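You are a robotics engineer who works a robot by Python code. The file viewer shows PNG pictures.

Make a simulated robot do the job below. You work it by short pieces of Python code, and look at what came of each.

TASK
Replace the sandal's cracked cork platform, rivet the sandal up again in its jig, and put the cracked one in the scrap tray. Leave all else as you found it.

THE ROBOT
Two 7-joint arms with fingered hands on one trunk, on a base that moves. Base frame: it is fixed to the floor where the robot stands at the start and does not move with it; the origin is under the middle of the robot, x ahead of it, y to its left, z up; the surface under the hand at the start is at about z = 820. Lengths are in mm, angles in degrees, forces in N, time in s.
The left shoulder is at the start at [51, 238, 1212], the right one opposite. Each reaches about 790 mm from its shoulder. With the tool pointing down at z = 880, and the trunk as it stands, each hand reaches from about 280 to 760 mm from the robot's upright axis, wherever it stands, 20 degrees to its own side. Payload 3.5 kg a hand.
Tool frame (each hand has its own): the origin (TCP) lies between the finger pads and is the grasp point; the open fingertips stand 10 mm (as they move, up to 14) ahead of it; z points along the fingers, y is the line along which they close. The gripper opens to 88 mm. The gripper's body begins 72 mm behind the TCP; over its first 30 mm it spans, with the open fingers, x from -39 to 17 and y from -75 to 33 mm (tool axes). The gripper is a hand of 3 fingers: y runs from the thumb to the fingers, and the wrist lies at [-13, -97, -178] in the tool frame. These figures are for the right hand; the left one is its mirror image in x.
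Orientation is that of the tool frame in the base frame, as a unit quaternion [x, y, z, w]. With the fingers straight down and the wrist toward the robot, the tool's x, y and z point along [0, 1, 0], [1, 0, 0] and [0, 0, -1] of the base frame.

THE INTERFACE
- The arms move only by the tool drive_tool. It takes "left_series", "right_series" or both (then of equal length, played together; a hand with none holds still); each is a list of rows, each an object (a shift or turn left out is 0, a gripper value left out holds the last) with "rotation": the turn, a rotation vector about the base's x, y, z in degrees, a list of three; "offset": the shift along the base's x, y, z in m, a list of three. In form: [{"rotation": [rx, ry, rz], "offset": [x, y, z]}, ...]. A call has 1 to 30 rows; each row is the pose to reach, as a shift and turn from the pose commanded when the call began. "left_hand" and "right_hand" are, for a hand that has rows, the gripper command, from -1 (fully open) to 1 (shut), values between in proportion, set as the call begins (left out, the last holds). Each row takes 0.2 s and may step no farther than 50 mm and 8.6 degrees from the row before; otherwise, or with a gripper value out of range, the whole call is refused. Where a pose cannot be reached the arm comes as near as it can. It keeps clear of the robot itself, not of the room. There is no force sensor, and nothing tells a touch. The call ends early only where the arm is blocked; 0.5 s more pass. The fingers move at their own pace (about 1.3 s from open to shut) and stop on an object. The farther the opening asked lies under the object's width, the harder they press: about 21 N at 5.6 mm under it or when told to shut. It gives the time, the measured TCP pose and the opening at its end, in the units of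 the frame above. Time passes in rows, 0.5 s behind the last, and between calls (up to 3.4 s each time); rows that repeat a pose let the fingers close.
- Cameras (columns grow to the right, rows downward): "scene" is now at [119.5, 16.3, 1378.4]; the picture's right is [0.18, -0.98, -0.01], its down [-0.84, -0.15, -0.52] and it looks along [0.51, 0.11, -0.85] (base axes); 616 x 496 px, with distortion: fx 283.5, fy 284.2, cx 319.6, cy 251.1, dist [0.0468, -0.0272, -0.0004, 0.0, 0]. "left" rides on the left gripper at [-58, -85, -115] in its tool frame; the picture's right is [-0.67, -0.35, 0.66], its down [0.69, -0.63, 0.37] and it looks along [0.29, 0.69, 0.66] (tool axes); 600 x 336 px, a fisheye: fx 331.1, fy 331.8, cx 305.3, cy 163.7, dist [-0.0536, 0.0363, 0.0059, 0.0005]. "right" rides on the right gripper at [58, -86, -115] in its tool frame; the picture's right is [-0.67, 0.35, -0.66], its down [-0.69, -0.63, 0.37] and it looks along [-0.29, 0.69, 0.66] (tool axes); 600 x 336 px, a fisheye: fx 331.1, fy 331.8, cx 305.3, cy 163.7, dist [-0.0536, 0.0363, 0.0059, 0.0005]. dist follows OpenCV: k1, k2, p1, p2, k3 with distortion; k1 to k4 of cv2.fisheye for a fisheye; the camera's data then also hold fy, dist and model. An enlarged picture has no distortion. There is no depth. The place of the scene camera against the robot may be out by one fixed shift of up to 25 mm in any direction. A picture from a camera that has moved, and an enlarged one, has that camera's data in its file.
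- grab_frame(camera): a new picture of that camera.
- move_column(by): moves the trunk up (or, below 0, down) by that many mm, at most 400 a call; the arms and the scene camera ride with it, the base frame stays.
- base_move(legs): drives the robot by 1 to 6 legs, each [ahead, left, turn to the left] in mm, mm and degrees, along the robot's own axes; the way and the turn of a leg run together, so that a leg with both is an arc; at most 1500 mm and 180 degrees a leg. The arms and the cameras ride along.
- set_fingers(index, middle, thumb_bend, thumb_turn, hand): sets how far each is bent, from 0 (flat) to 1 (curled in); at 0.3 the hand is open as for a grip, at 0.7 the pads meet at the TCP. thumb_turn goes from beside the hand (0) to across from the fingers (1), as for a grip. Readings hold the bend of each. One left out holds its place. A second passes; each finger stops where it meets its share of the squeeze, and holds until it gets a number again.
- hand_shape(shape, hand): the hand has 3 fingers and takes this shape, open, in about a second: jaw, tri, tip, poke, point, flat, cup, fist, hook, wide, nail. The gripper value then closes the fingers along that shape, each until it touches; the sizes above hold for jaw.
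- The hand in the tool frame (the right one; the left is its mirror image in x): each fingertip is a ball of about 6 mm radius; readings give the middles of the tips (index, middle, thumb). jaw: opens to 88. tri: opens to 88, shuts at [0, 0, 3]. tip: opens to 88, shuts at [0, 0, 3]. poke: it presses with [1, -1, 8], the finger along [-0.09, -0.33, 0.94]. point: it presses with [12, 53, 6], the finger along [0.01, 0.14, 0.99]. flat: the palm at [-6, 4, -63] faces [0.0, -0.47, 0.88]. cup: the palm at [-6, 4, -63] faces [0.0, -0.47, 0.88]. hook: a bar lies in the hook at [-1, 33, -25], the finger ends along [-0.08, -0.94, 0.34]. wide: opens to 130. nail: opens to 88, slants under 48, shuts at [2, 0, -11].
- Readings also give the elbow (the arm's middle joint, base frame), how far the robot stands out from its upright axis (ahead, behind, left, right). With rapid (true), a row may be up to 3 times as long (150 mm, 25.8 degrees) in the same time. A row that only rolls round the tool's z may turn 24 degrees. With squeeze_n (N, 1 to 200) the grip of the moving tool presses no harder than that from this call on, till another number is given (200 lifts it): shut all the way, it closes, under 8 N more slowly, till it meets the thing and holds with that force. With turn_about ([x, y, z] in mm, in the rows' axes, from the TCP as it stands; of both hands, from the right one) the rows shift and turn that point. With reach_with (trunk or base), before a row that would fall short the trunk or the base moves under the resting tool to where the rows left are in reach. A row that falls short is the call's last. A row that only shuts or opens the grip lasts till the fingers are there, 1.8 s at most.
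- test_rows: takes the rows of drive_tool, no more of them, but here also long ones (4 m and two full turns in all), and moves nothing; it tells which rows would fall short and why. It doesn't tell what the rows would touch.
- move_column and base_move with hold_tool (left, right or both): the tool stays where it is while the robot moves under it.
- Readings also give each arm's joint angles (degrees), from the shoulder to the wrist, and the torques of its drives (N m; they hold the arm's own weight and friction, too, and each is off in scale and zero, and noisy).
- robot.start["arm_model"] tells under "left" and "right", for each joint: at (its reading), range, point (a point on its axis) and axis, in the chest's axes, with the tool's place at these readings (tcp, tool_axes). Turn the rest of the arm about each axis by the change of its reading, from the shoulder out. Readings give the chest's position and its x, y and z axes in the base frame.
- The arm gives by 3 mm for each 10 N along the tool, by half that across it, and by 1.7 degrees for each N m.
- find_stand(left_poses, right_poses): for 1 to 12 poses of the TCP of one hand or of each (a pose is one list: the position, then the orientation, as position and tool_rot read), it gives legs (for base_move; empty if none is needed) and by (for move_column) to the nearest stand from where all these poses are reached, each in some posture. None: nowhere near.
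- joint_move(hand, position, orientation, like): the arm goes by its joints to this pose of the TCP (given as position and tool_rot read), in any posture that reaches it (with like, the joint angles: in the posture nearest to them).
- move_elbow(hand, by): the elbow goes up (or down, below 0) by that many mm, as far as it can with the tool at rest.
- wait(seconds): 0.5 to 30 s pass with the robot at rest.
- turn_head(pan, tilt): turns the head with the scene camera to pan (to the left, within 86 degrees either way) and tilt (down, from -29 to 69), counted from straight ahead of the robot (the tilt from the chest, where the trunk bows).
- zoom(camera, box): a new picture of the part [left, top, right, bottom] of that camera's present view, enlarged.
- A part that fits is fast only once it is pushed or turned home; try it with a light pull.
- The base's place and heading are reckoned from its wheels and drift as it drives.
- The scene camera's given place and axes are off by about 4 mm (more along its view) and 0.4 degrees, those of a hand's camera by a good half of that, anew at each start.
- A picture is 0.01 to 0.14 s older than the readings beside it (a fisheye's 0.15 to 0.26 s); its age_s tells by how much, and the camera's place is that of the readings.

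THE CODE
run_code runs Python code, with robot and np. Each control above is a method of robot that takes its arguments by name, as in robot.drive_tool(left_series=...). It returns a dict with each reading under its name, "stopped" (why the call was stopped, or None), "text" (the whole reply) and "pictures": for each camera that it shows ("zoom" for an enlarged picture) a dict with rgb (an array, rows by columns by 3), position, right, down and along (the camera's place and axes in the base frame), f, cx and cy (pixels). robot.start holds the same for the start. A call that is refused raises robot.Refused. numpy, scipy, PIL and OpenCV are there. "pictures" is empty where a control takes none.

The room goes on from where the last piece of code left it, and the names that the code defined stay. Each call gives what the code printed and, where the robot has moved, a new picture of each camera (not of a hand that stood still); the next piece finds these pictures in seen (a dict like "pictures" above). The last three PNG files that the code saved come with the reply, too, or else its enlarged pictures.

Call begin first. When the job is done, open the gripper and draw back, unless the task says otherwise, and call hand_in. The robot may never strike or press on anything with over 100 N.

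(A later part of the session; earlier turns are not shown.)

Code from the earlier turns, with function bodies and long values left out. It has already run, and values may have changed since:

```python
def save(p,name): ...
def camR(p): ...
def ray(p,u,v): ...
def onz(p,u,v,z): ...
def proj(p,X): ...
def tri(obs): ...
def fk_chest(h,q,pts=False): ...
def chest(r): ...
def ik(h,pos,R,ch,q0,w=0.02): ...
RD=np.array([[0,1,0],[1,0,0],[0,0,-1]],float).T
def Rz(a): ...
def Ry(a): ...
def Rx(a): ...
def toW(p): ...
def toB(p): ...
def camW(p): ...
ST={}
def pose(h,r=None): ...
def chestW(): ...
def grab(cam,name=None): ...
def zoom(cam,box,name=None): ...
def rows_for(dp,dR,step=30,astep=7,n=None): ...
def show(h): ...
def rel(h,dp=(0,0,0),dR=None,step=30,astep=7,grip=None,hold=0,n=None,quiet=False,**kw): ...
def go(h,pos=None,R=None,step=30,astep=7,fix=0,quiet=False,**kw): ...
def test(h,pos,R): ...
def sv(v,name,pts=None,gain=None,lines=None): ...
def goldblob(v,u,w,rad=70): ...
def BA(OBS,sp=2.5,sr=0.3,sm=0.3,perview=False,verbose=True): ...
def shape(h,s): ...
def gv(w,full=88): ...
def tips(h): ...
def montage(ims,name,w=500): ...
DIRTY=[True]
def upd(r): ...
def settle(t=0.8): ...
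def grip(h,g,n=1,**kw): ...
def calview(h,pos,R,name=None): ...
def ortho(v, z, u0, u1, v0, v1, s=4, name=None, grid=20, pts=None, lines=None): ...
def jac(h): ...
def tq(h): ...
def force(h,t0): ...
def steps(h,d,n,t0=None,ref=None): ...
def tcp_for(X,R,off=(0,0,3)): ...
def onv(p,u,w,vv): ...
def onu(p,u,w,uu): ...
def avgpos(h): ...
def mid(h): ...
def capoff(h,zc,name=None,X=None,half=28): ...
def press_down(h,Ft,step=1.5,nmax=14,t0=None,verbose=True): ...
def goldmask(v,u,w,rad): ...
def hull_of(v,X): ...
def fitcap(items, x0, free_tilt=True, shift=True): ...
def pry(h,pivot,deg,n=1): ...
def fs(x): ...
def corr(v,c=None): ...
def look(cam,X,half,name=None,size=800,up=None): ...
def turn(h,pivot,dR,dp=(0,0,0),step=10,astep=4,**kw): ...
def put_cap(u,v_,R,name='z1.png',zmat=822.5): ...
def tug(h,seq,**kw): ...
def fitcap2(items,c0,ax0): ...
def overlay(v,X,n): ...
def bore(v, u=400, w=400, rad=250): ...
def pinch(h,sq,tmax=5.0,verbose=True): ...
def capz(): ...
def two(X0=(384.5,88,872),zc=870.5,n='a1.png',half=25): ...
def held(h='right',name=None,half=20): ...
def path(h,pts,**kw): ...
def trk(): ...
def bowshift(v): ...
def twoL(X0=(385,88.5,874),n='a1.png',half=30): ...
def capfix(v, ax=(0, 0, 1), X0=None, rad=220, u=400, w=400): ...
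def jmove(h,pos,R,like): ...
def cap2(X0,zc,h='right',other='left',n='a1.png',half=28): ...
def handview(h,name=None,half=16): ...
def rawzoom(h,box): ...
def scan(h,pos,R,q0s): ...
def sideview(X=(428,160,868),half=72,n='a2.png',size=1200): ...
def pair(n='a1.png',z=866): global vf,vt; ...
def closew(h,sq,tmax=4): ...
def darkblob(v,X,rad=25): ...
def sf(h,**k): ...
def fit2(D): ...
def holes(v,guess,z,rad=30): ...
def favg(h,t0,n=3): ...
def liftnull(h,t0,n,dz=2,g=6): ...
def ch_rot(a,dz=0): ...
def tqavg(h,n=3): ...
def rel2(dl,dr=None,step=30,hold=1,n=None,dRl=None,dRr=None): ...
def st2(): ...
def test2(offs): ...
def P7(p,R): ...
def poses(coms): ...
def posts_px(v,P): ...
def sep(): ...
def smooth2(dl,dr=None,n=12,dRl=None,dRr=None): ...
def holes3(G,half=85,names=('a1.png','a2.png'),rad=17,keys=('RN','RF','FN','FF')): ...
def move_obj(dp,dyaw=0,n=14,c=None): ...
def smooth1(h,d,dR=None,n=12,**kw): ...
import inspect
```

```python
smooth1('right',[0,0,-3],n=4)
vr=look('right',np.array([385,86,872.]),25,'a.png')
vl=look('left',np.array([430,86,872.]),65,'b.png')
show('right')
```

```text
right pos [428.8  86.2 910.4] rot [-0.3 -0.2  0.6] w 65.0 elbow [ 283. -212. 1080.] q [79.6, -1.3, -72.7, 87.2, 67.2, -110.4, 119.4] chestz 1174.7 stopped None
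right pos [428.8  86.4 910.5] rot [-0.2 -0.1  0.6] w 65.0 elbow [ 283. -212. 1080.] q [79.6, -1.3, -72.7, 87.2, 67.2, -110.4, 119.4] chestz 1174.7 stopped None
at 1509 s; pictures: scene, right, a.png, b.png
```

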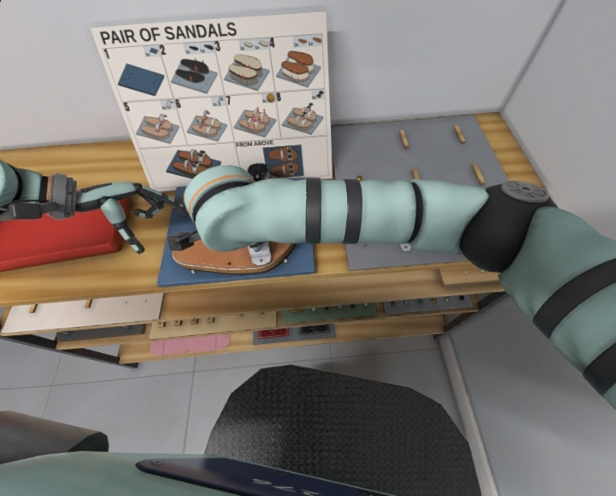

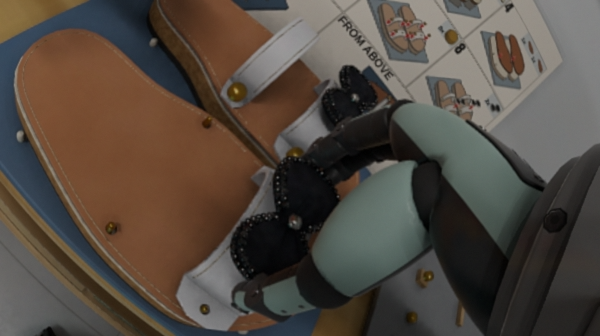

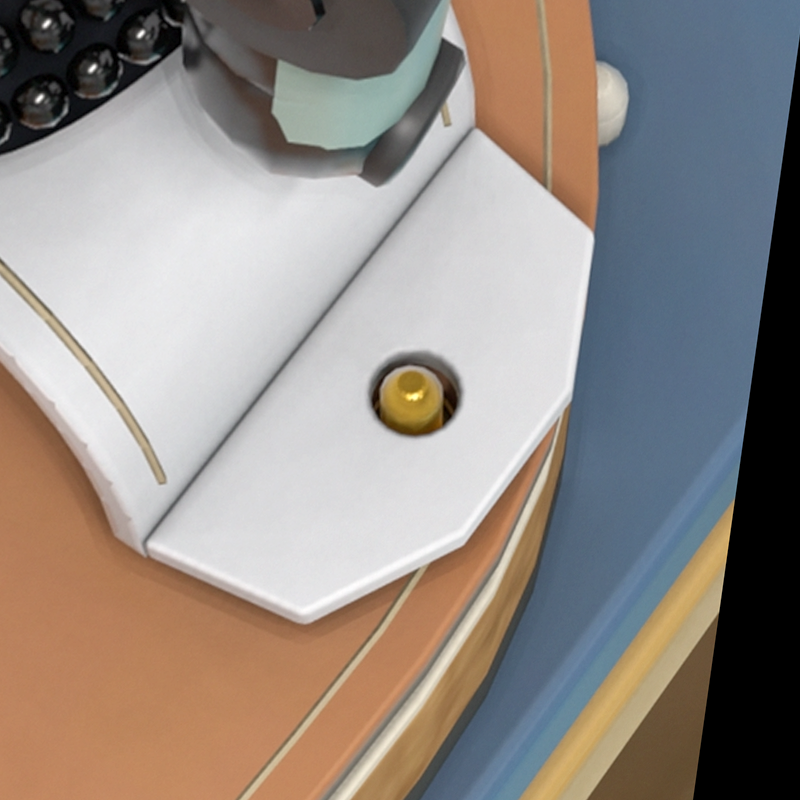

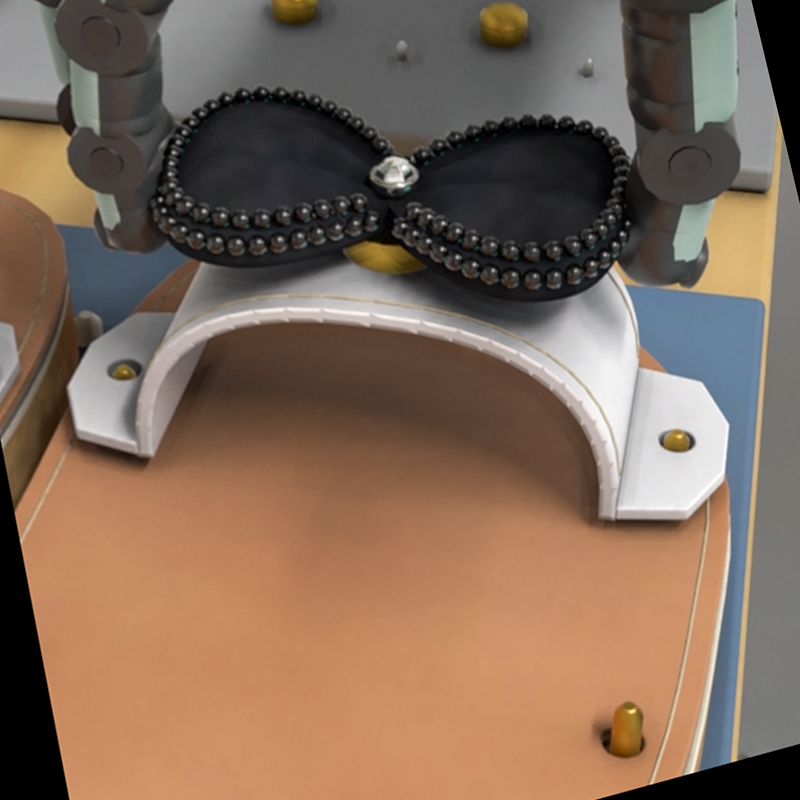

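```python
smooth1('right',[0,0,-5],n=5)
vr=look('right',np.array([385,86,870.]),25,'a.png')
vl=look('left',np.array([430,86,872.]),65,'b.png')
show('right')
```

```text
right pos [430.6  87.4 906.2] rot [-0.2 -0.1  0.6] w 64.0 elbow [ 281. -210. 1080.] q [79.2, -1.4, -73.1, 86.7, 66.6, -109.6, 119.0] chestz 1174.7 stopped None
right pos [430.6  87.4 906.1] rot [-0.2 -0.1  0.6] w 62.5 elbow [ 281. -210. 1080.] q [79.2, -1.4, -73.1, 86.7, 66.5, -109.5, 118.9] chestz 1174.7 stopped None
at 1517 s; pictures: scene, right, a.png, b.png
```

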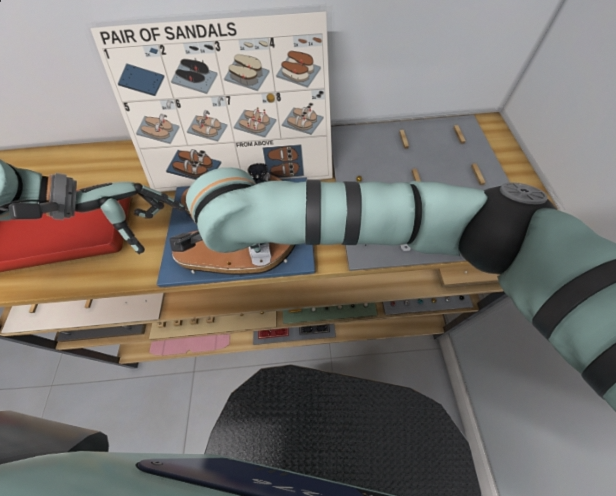

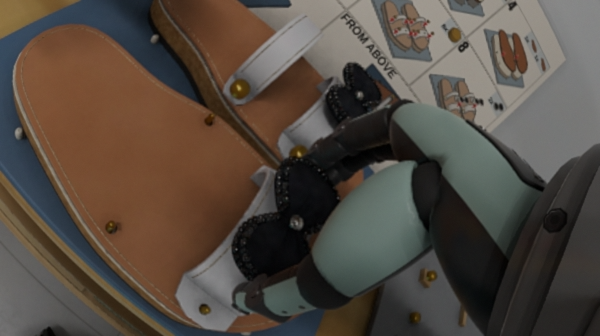

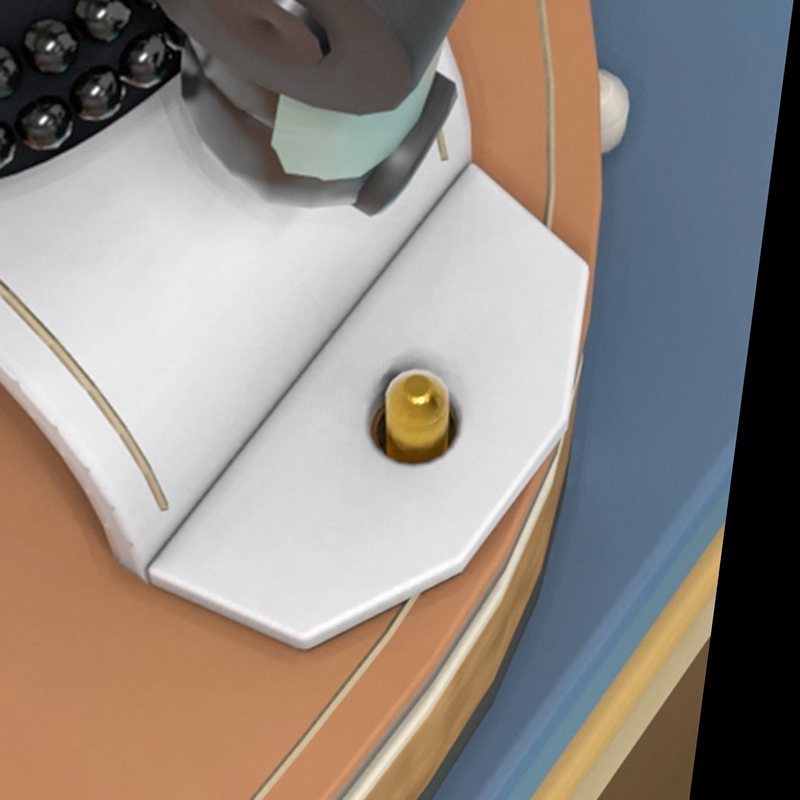

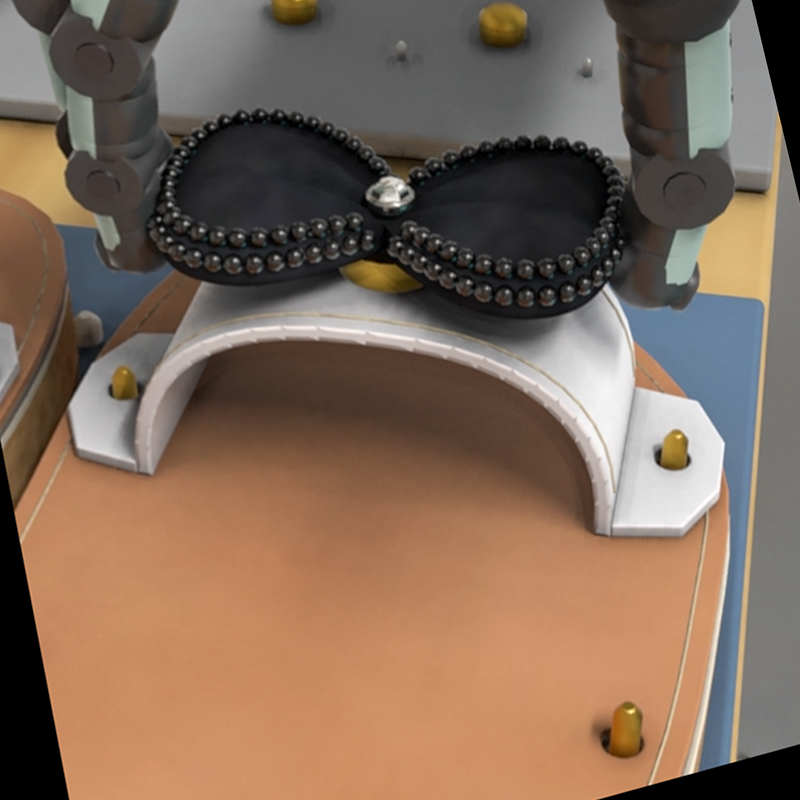

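```python
grip('right',gv(82),n=4)
show('right')
vl=look('left',np.array([430,86,872.]),65,'a.png')
rel('right',[0,0,45],step=10)
vr=look('right',np.array([430,86,870.]),65,'b.png')
vl=look('left',np.array([430,86,872.]),65,'c.png')
show('right')
```

```text
grip -0.864 w 79.4 [0.33, 0.33, 0.34, 0.97] [[4.9, 46.5, 3.2], [-8.9, 47.0, 3.3], [0.1, -48.1, 1.5]] [430.6  87.4 906. ]
right pos [430.6  87.4 906. ] rot [-0.2 -0.1  0.4] w 79.4 elbow [ 281. -210. 1080.] q [79.2, -1.4, -73.1, 86.7, 66.5, -109.5, 119.0] chestz 1174.7 stopped None
right pos [431.6  87.1 950.9] rot [-0.2 -0.1  0.6] w 79.4 elbow [ 286. -209. 1099.] q [82.9, -0.9, -68.3, 89.1, 73.1, -116.0, 120.9] chestz 1174.7 stopped None
right pos [431.7  86.8 950.5] rot [-0.2 -0.1  0.4] w 79.4 elbow [ 286. -209. 1099.] q [82.8, -0.9, -68.3, 89.1, 73.1, -116.0, 120.8] chestz 1174.7 stopped None
at 1529 s; pictures: scene, right, a.png, b.png, c.png
```

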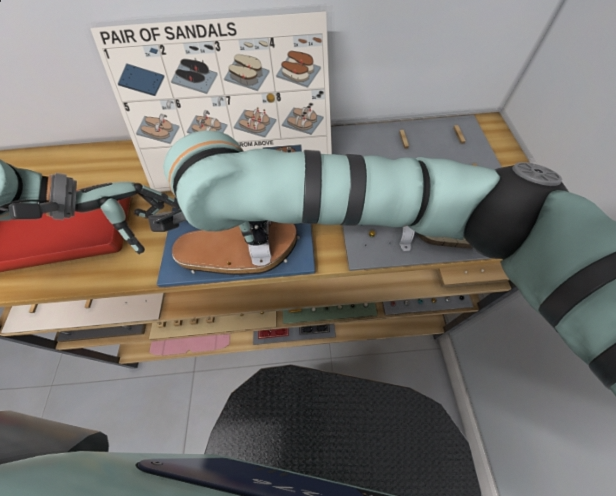

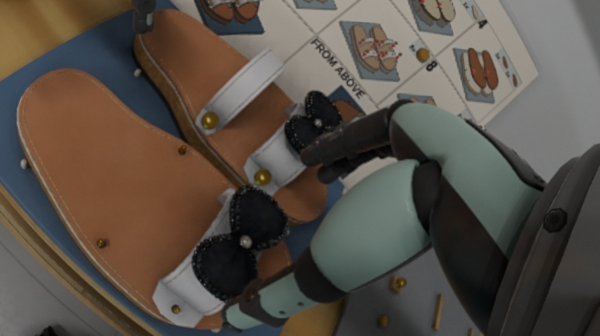

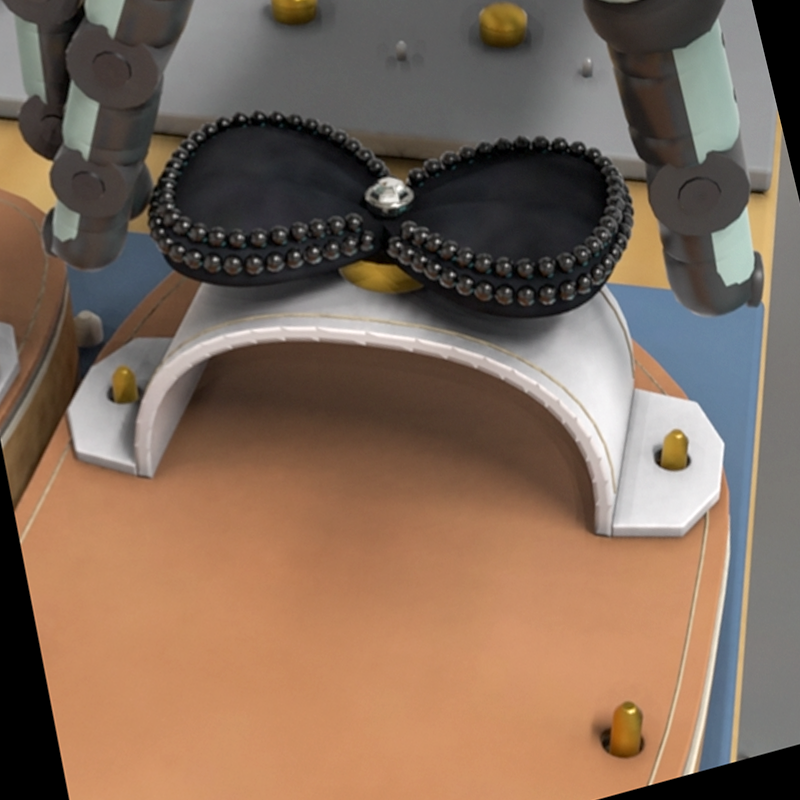

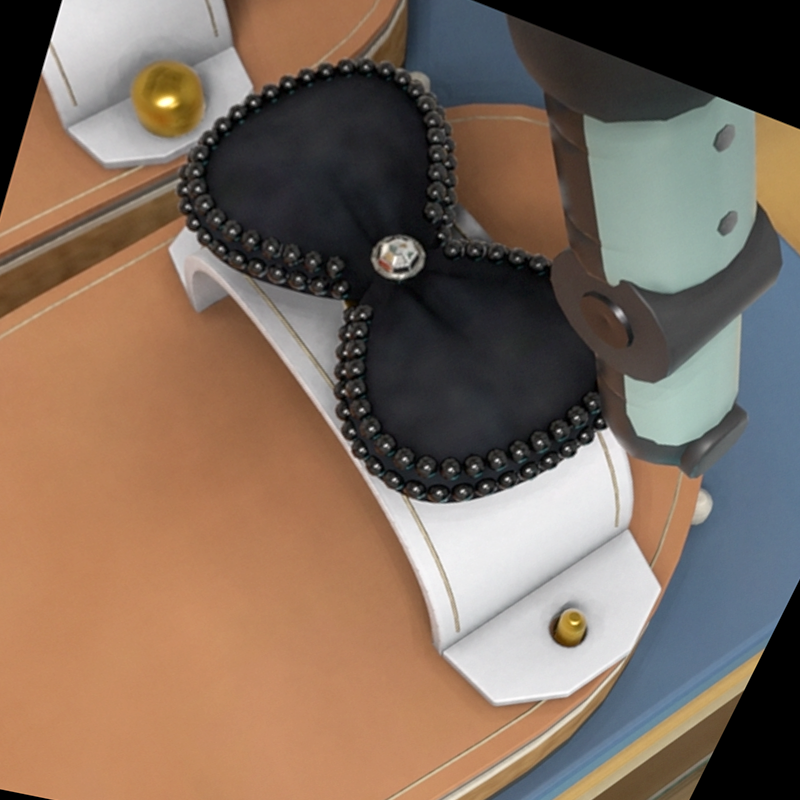

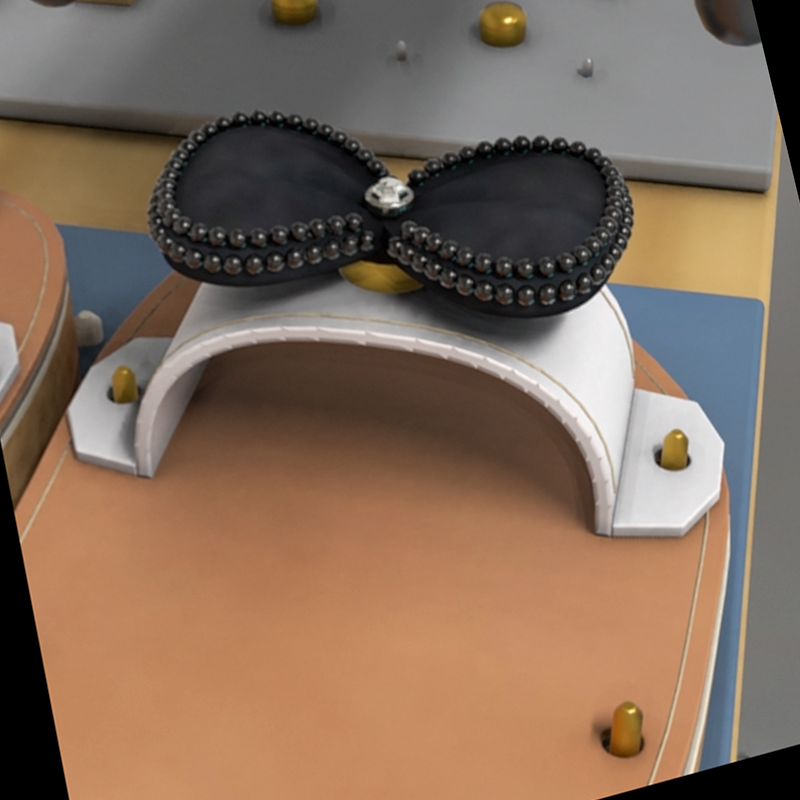

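```python
rel('left',[0,60,0],step=20)
rel('right',[0,0,10],step=10)
print(test('right',[450,-200,950],RD))
go('right',[445,-60,960],RD,step=30)
go('right',[450,-200,950],RD,step=25)
vr=look('right',np.array([450,-200,845.]),70,'a.png')
show('right')
```

```text
left pos [437.6 306.6 925.4] rot [-37.2  11.5 -33.7] w 76.4 elbow [ 149.  516. 1125.] q [-19.7, 78.6, 11.4, 100.9, 147.6, -66.4, -6.9] chestz 1178.1 stopped None
right pos [428.   88.2 960.7] rot [-0.2 -0.1  0.6] w 79.4 elbow [ 288. -208. 1107.] q [83.8, -0.6, -68.0, 89.4, 74.6, -116.6, 121.3] chestz 1178.1 stopped None
every row is in reach
right fingertips at the last pose, as now bent (base frame): [[412.0, -317.0, 947.0], [407.0, -330.0, 947.0], [322.0, -287.0, 948.0]]
None
right pos [446.5 -61.5 958.8] rot [0.  0.3 0.2] w 79.4 elbow [ 264. -348. 1096.] q [74.7, 24.5, -64.0, 108.8, 74.6, -112.2, 111.6] chestz 1178.0 stopped None
right pos [ 450.9 -200.3  953.7] rot [-0.  -0.4 -0.2] w 79.4 elbow [ 195. -454. 1098.] q [64.4, 46.2, -56.6, 116.5, 71.5, -97.8, 92.7] chestz 1178.0 stopped None
right pos [ 450.8 -200.4  953.5] rot [-0.  -0.4 -0.2] w 79.4 elbow [ 192. -454. 1096.] q [64.4, 46.2, -56.7, 116.5, 71.5, -97.8, 92.7] chestz 1178.0 stopped None
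at 1540 s; pictures: scene, right, left, a.png
```

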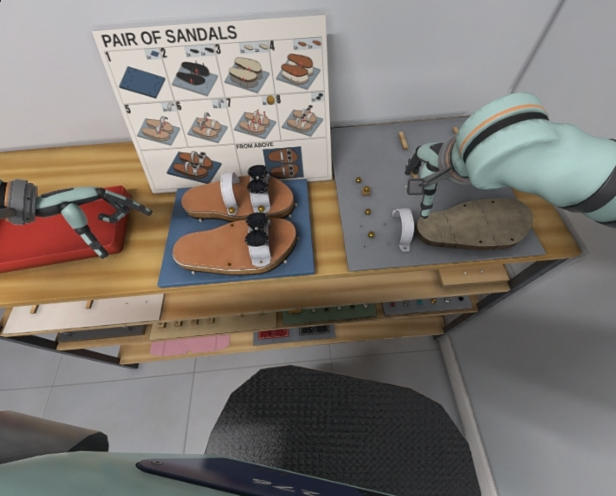

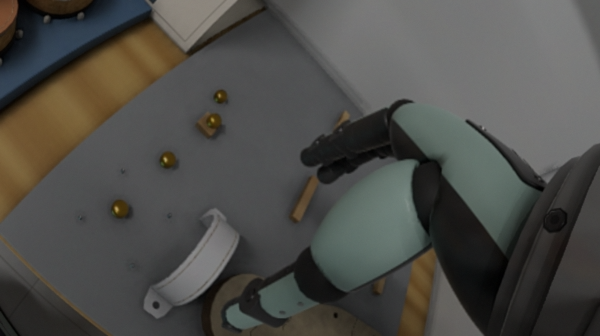

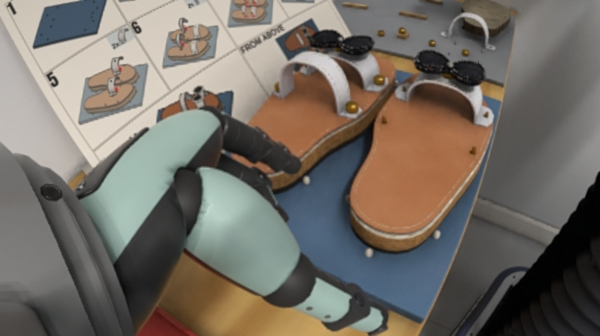

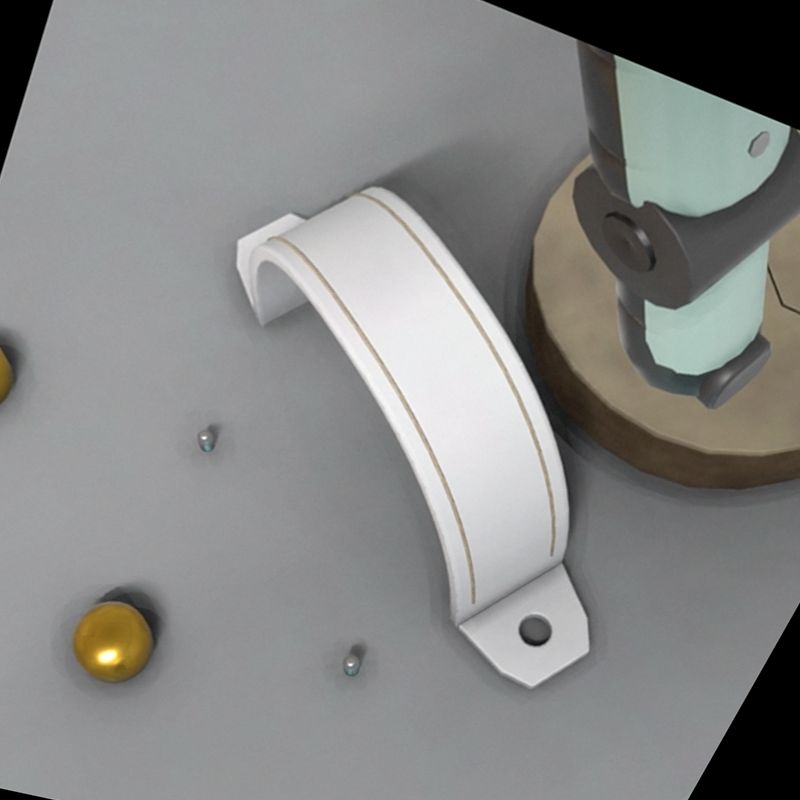

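```python
for n,(px,py,z) in dict(hole=(535,630,829.3),c1=(459,625,829.3),c2=(564,566,829.3),o1=(530,686,829.3),o2=(588,654,829.3),f1=(238,238,829.3),f2=(292,213,829.3),fi=(262,323,826.8),cap=(113,641,834),pin1=(352,668,827),pin2=(207,444,827)).items():
    print(n,np.round(onz(vr,px,py,z),1))
print(tips('right'))
```

```text
hole [ 406.1 -199.3  829.3]
c1 [ 414.2 -188.8  829.3]
c2 [ 412.7 -210.4  829.3]
o1 [ 398.7 -192.9  829.3]
o2 [ 397.6 -204.5  829.3]
f1 [ 502.9 -196.6  829.3]
f2 [ 501.9 -208.5  829.3]
fi [ 485.3 -191.2  826.8]
cap [ 443.5 -137.1  834. ]
pin1 [ 418.6 -169.3  827. ]
pin2 [ 469.1 -169.5  827. ]
[[ 497.34 -195.75  950.64]
 [ 497.78 -209.55  950.54]
 [ 402.71 -200.14  951.65]]
at 1540 s; pictures: none, as the robot has not moved
```

```python
upd(robot.move_elbow(hand='right',by=-40)); show('right')
grip('right',gv(87),n=2)
RS=Rz(-2.1)@RD
go('right',[450.3,-198.7,900],RS,step=15,fix=1)
go('right',[450.3,-198.7,862],RS,step=10,fix=1)
vr=look('right',np.array([440,-200,845.]),65,'a.png')
print(tips('right'))
vl=look('left',np.array([450,-200,850.]),75,'b.png')
```

```text
right pos [ 450.7 -200.4  953.8] rot [ 0.1 -0.2 -0.2] w 79.4 elbow [ 189. -440. 1049.] q [57.4, 40.7, -46.7, 116.5, 71.7, -106.7, 89.5] chestz 1174.5 stopped None
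grip -0.977 w 86.9 [0.3, 0.31, 0.3, 0.97] [[4.8, 49.1, 2.2], [-8.7, 49.4, 2.6], [0.4, -50.1, 1.6]] [ 450.9 -200.4  953.5]
right pos [ 449.7 -200.   901.4] rot [-0.1  0.1 -2. ] w 86.9 elbow [ 173. -429. 1026.] q [52.4, 38.6, -50.1, 113.8, 62.2, -101.5, 88.3] chestz 1174.5 stopped None
right pos [ 451.4 -199.7  862. ] rot [-0.1 -0.2 -2.1] w 86.9 elbow [ 166. -427. 1003.] q [48.9, 37.2, -52.5, 110.2, 54.6, -94.8, 85.0] chestz 1174.5 stopped None
[[ 500.51 -196.7   860.07]
 [ 500.33 -210.21  859.74]
 [ 401.22 -197.54  860.3 ]]
at 1555 s; pictures: scene, right, a.png, b.png
```

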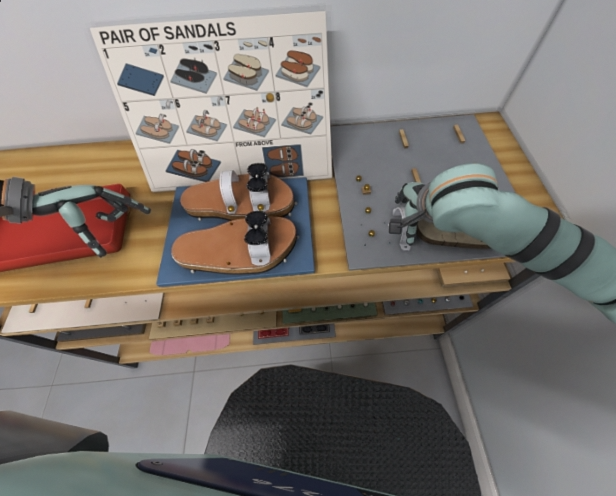

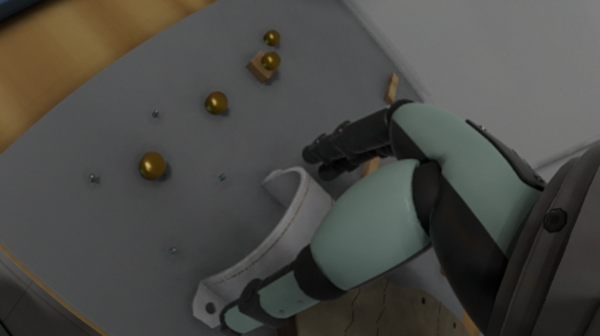

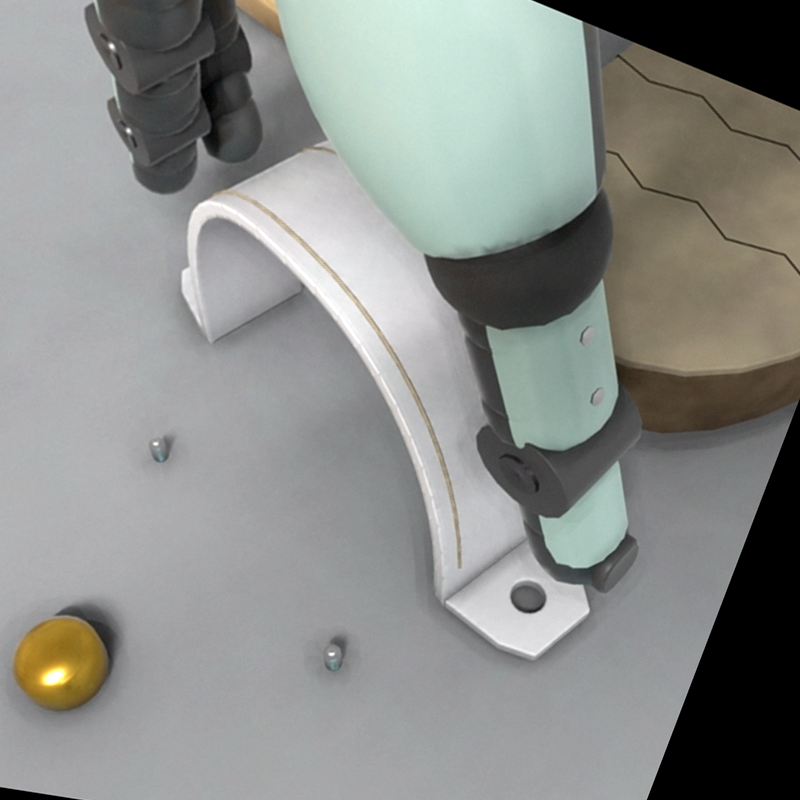

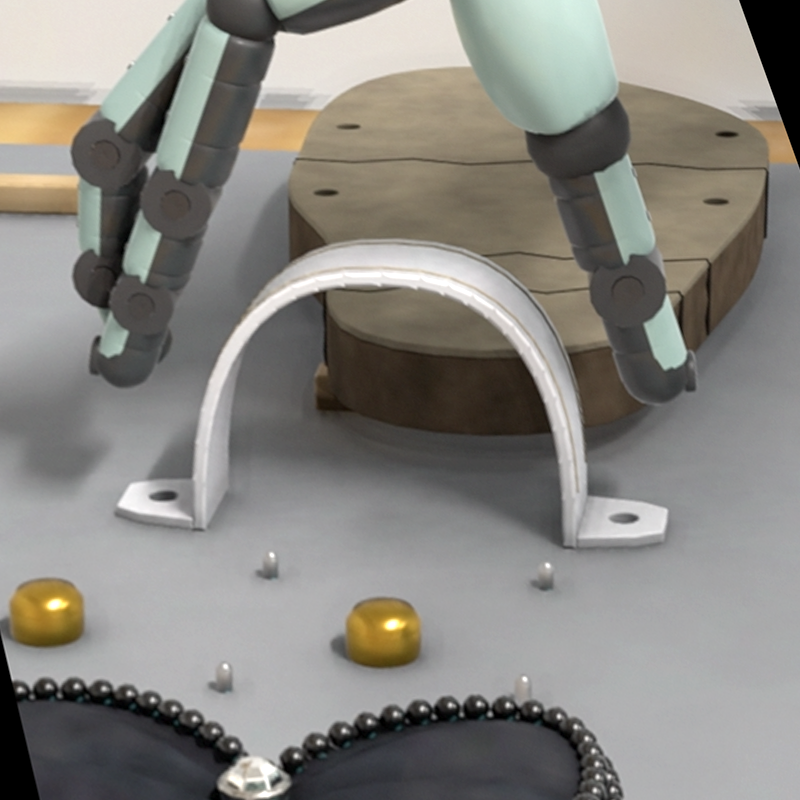

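```python
smooth1('right',[-0.6,0.4,-19.5],n=6)
show('right')
closew('right',3)
vr=look('right',np.array([440,-200,845.]),65,'a.png')
print(tips('right'))
vl=look('left',np.array([450,-200,850.]),75,'b.png')
```

```text
right pos [ 450.4 -200.   842. ] rot [-0.3 -0.2 -2.1] w 86.9 elbow [ 159. -422.  999.] q [47.3, 36.6, -53.7, 108.4, 51.1, -91.5, 83.7] chestz 1174.5 stopped None
right pos [ 450.4 -200.   842. ] rot [-0.3 -0.2 -2.1] w 86.9 elbow [ 159. -422.  999.] q [47.3, 36.6, -53.7, 108.4, 51.1, -91.5, 83.7] chestz 1174.5 stopped None
close [68.4, 68.5] [[5.0, 39.8, 3.9], [-9.6, 40.2, 1.9], [1.2, -40.5, 2.3]]
[[ 490.33 -196.43  838.33]
 [ 490.16 -211.02  840.41]
 [ 409.94 -197.12  839.64]]
at 1564 s; pictures: scene, right, a.png, b.png
```

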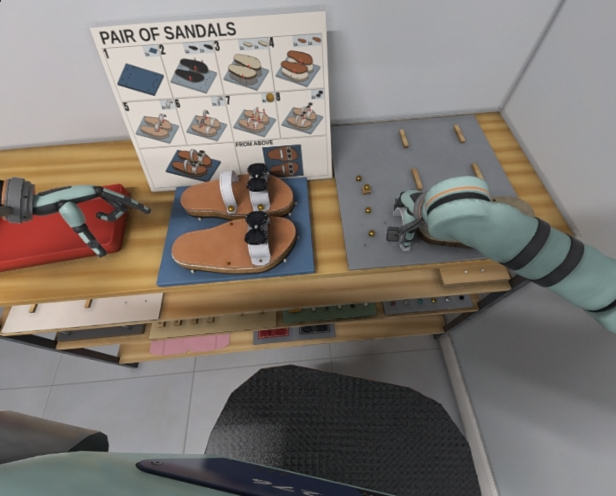

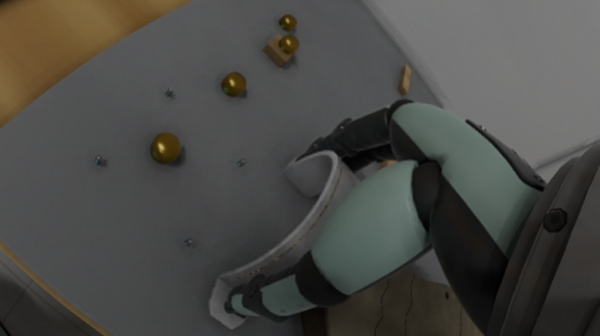

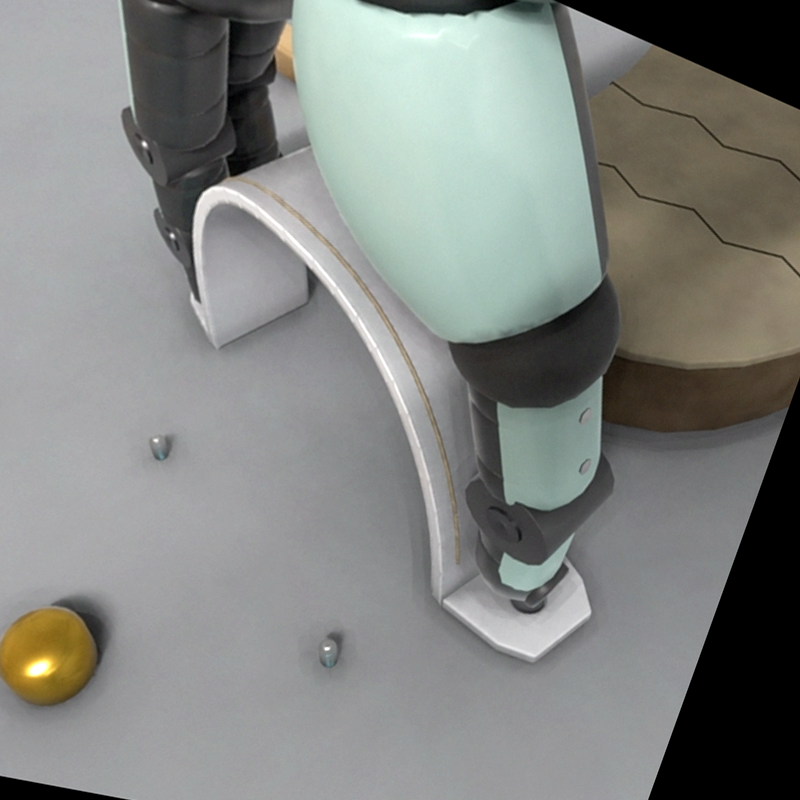

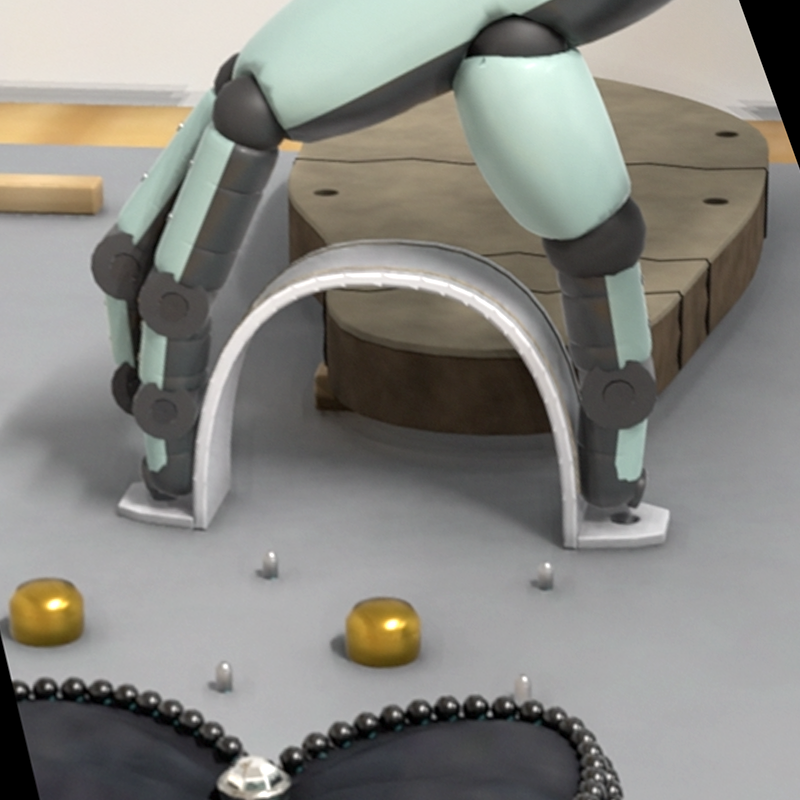

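```python
v0=vr; P0=pose('right')
smooth1('right',[0,0,20],n=8)
vr=look('right',np.array([440,-200,865.]),65,'a.png')
vl=look('left',np.array([450,-200,860.]),75,'b.png')
show('right')
```

```text
right pos [ 451.  -199.2  860.9] rot [-0.3 -0.2 -2.1] w 67.7 elbow [ 165. -422. 1005.] q [48.6, 37.0, -52.3, 110.2, 54.3, -94.8, 84.8] chestz 1174.5 stopped None
right pos [ 450.9 -199.1  860.7] rot [-0.3 -0.2 -2.1] w 68.6 elbow [ 165. -423. 1004.] q [48.6, 37.0, -52.3, 110.2, 54.3, -94.9, 84.8] chestz 1174.5 stopped None
at 1572 s; pictures: scene, right, a.png, b.png
```

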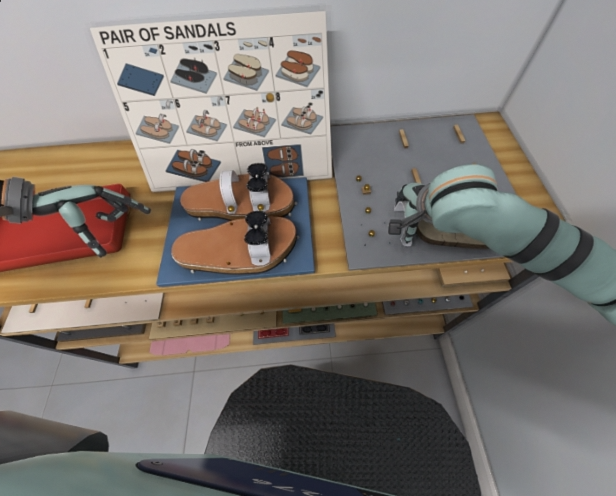

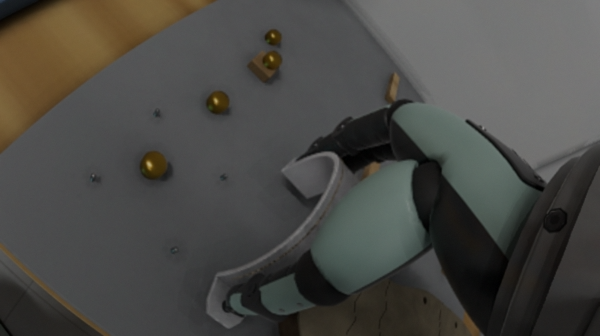

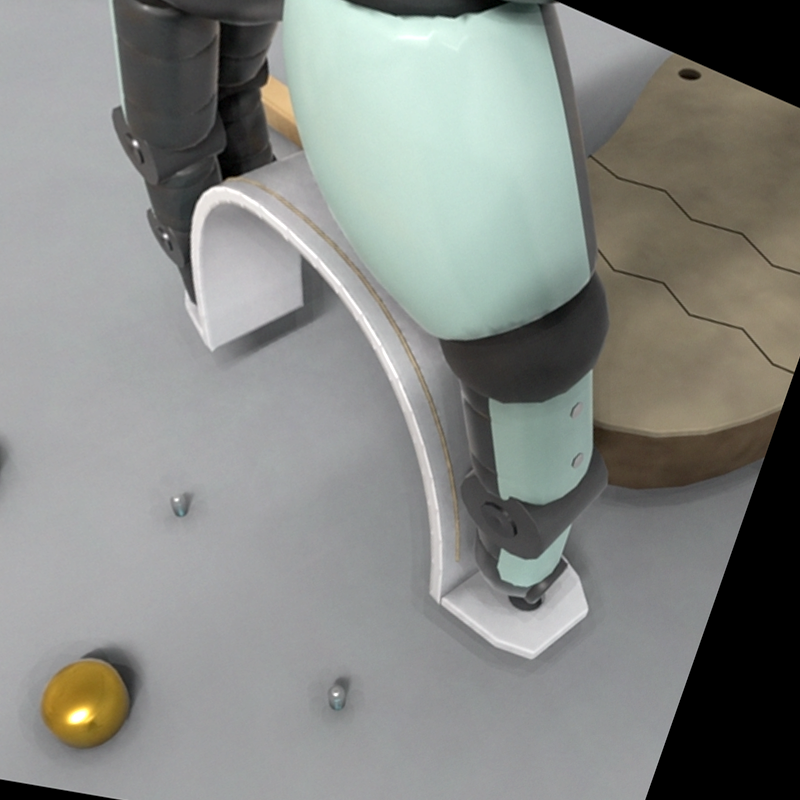

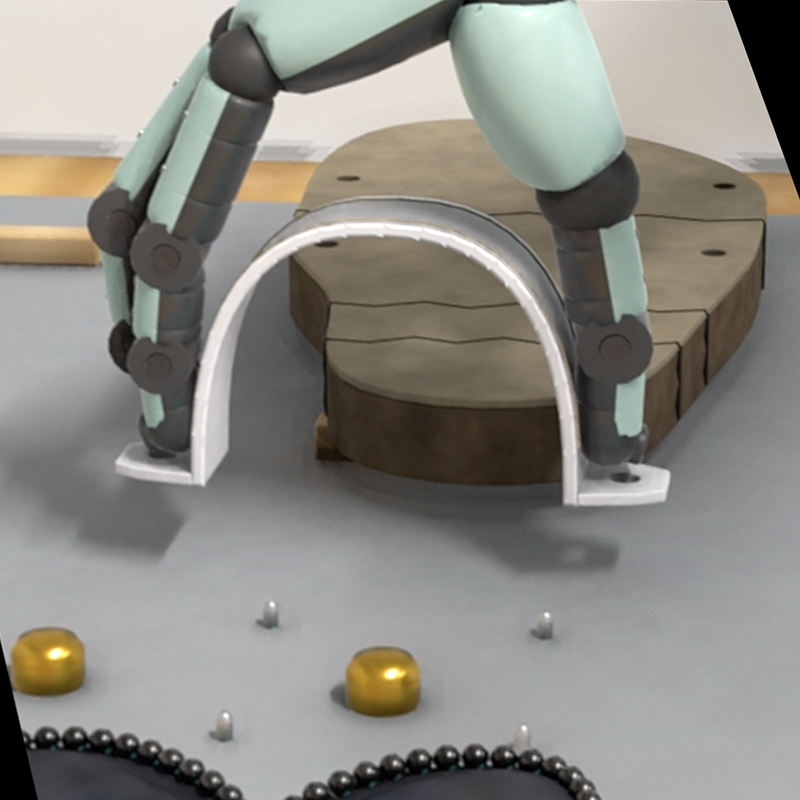

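```python
smooth1('right',[0,0,90],n=10)
p,R=pose('right')
smooth1('right',[431.1-p[0],170,0],dR=Rz(2.4),n=14)
p,R=pose('right')
smooth1('right',[431.1-p[0],145.7-p[1],0],n=14)
p,R=pose('right')
smooth1('right',[431.1-p[0],145.7-p[1],898-p[2]],n=10)
vr=look('right',np.array([420,145,890.]),65,'a.png')
vl=look('left',np.array([431,145,885.]),65,'b.png')
show('right')
```

```text
right pos [ 449.1 -199.4  950.2] rot [-0.3 -0.2 -2.1] w 68.5 elbow [ 189. -435. 1045.] q [57.0, 39.6, -46.6, 116.6, 71.5, -109.4, 92.1] chestz 1174.5 stopped None
right pos [431.8 -28.6 950. ] rot [0.1 0.1 0.2] w 69.7 elbow [ 261. -309. 1044.] q [68.0, 14.9, -58.6, 107.8, 72.0, -123.9, 113.6] chestz 1174.8 stopped None
right pos [431.7 145.3 952.5] rot [-0.1 -0.2  0.3] w 69.7 elbow [ 288. -152. 1143.] q [94.8, -9.1, -74.3, 75.2, 76.9, -105.2, 121.3] chestz 1174.4 stopped None
right pos [433.  145.8 897.3] rot [-0.2 -0.   0.3] w 69.5 elbow [ 284. -144. 1154.] q [98.8, -10.5, -88.2, 71.2, 76.6, -89.5, 122.7] chestz 1176.2 stopped None
right pos [433.1 145.8 897.5] rot [-0.1 -0.2  0.3] w 67.6 elbow [ 283. -138. 1154.] q [98.8, -10.5, -88.2, 71.2, 76.6, -89.5, 122.7] chestz 1176.2 stopped None
at 1590 s; pictures: scene, right, a.png, b.png
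```

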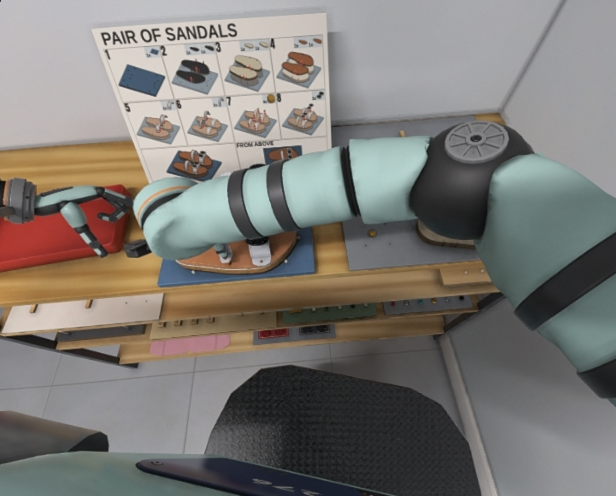

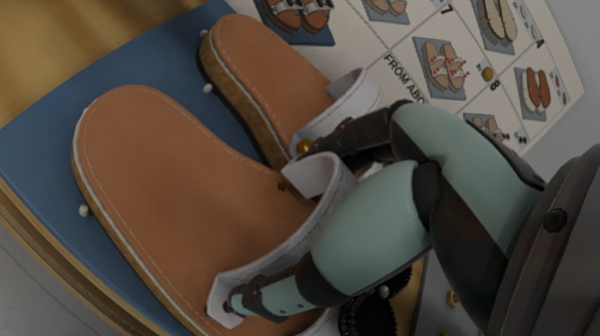

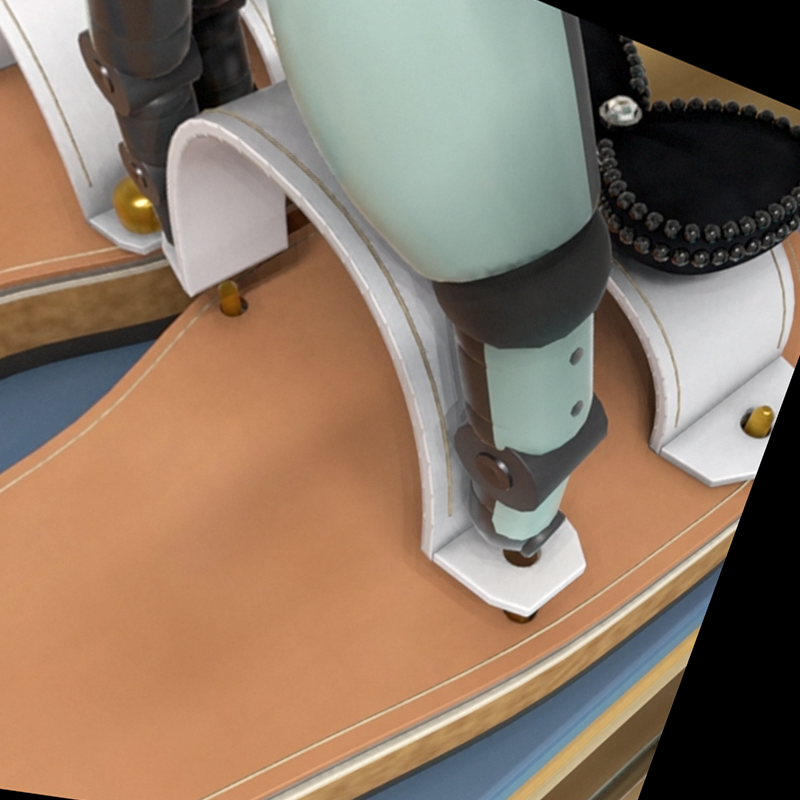

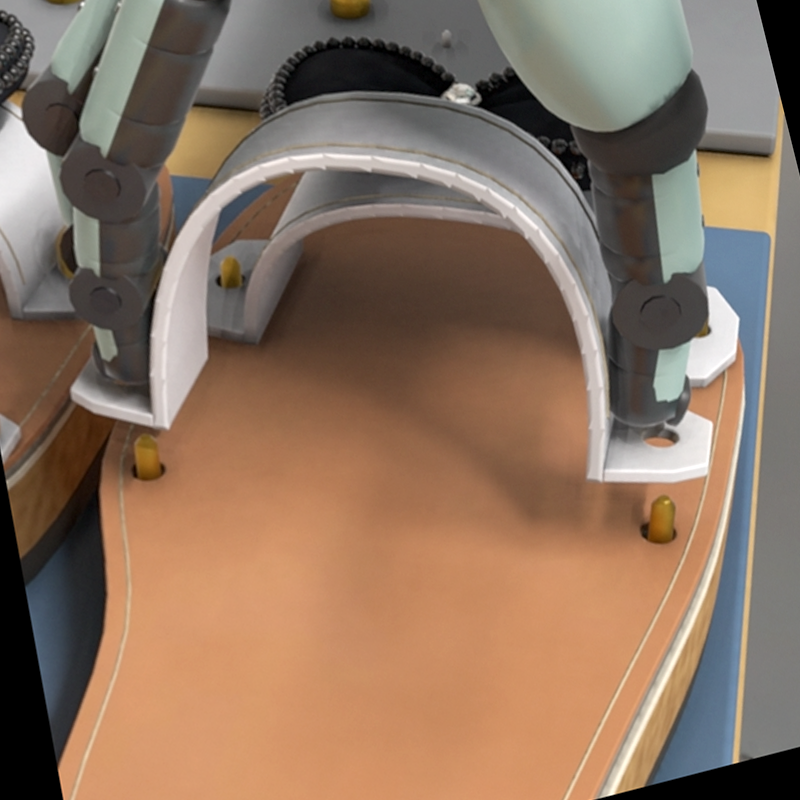

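```python
def T(a,b): 
    X,e=tri([(vr,*a),(vl,*b)]); return np.round(X,2),np.round(e,2)
print('hole',T((521,553),(661,436)))
print('far post tip',T((228,284),(146,437)))
print('far post base',T((234,305),(149,471)))
print('far inner corner +v',T((191,296),(164,430)))
print('far inner corner -v',T((287,247),(208,357)))
print('near c1',T((433,555),(605,474)))
print('near o1',T((527,612),(709,465)))
print('near post tip L',onz(vl,665,498,872.8),'base',onz(vl,659,532,864.6), 'R base',onz(vr,520,610,864.6))
print('far post tip L',onz(vl,146,437,872.8),'R',onz(vr,228,284,872.8))
print(vl['position'],vr['position'])
```

```text
hole (array([388.65, 146.74, 885.29]), array([0.22, 0.22]))
far post tip (array([475.19, 145.67, 871.86]), array([0.43, 0.43]))
far post base (array([475.67, 145.12, 864.3 ]), array([0.7, 0.7]))
far inner corner +v (array([467.43, 156.98, 882.56]), array([0.31, 0.31]))
far inner corner -v (array([466.38, 135.76, 882.91]), array([0.42, 0.42]))
near c1 (array([396.59, 157.18, 884.71]), array([0.54, 0.54]))
near o1 (array([380.99, 152.65, 885.29]), array([0.45, 0.45]))
near post tip L [386.8 146.6 872.8] base [387.2  145.38 864.6 ] R base [387.63 145.1  864.6 ]
far post tip L [474.28 147.38 872.8 ] R [474.88 145.8  872.8 ]
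[ 383.5   375.78 1053.46] [ 349.81  201.42 1011.3 ]
at 1590 s; pictures: none, as the robot has not moved
```

```python
smooth1('right',[-1.35,-1.1,-8],dR=Rz(0.5),n=6)
vr=look('right',np.array([420,145,885.]),55,'a.png')
vl=look('left',np.array([431,145,880.]),60,'b.png')
show('right')
```

```text
right pos [429.1 144.1 888.6] rot [-0.2 -0.   0.8] w 69.0 elbow [ 283. -144. 1148.] q [97.8, -10.4, -89.2, 71.8, 75.4, -88.8, 122.9] chestz 1176.2 stopped None
right pos [429.1 144.1 888.6] rot [-0.2 -0.   0.8] w 69.0 elbow [ 283. -144. 1148.] q [97.8, -10.4, -89.1, 71.8, 75.4, -88.9, 122.9] chestz 1176.2 stopped None
at 1598 s; pictures: scene, right, a.png, b.png
```

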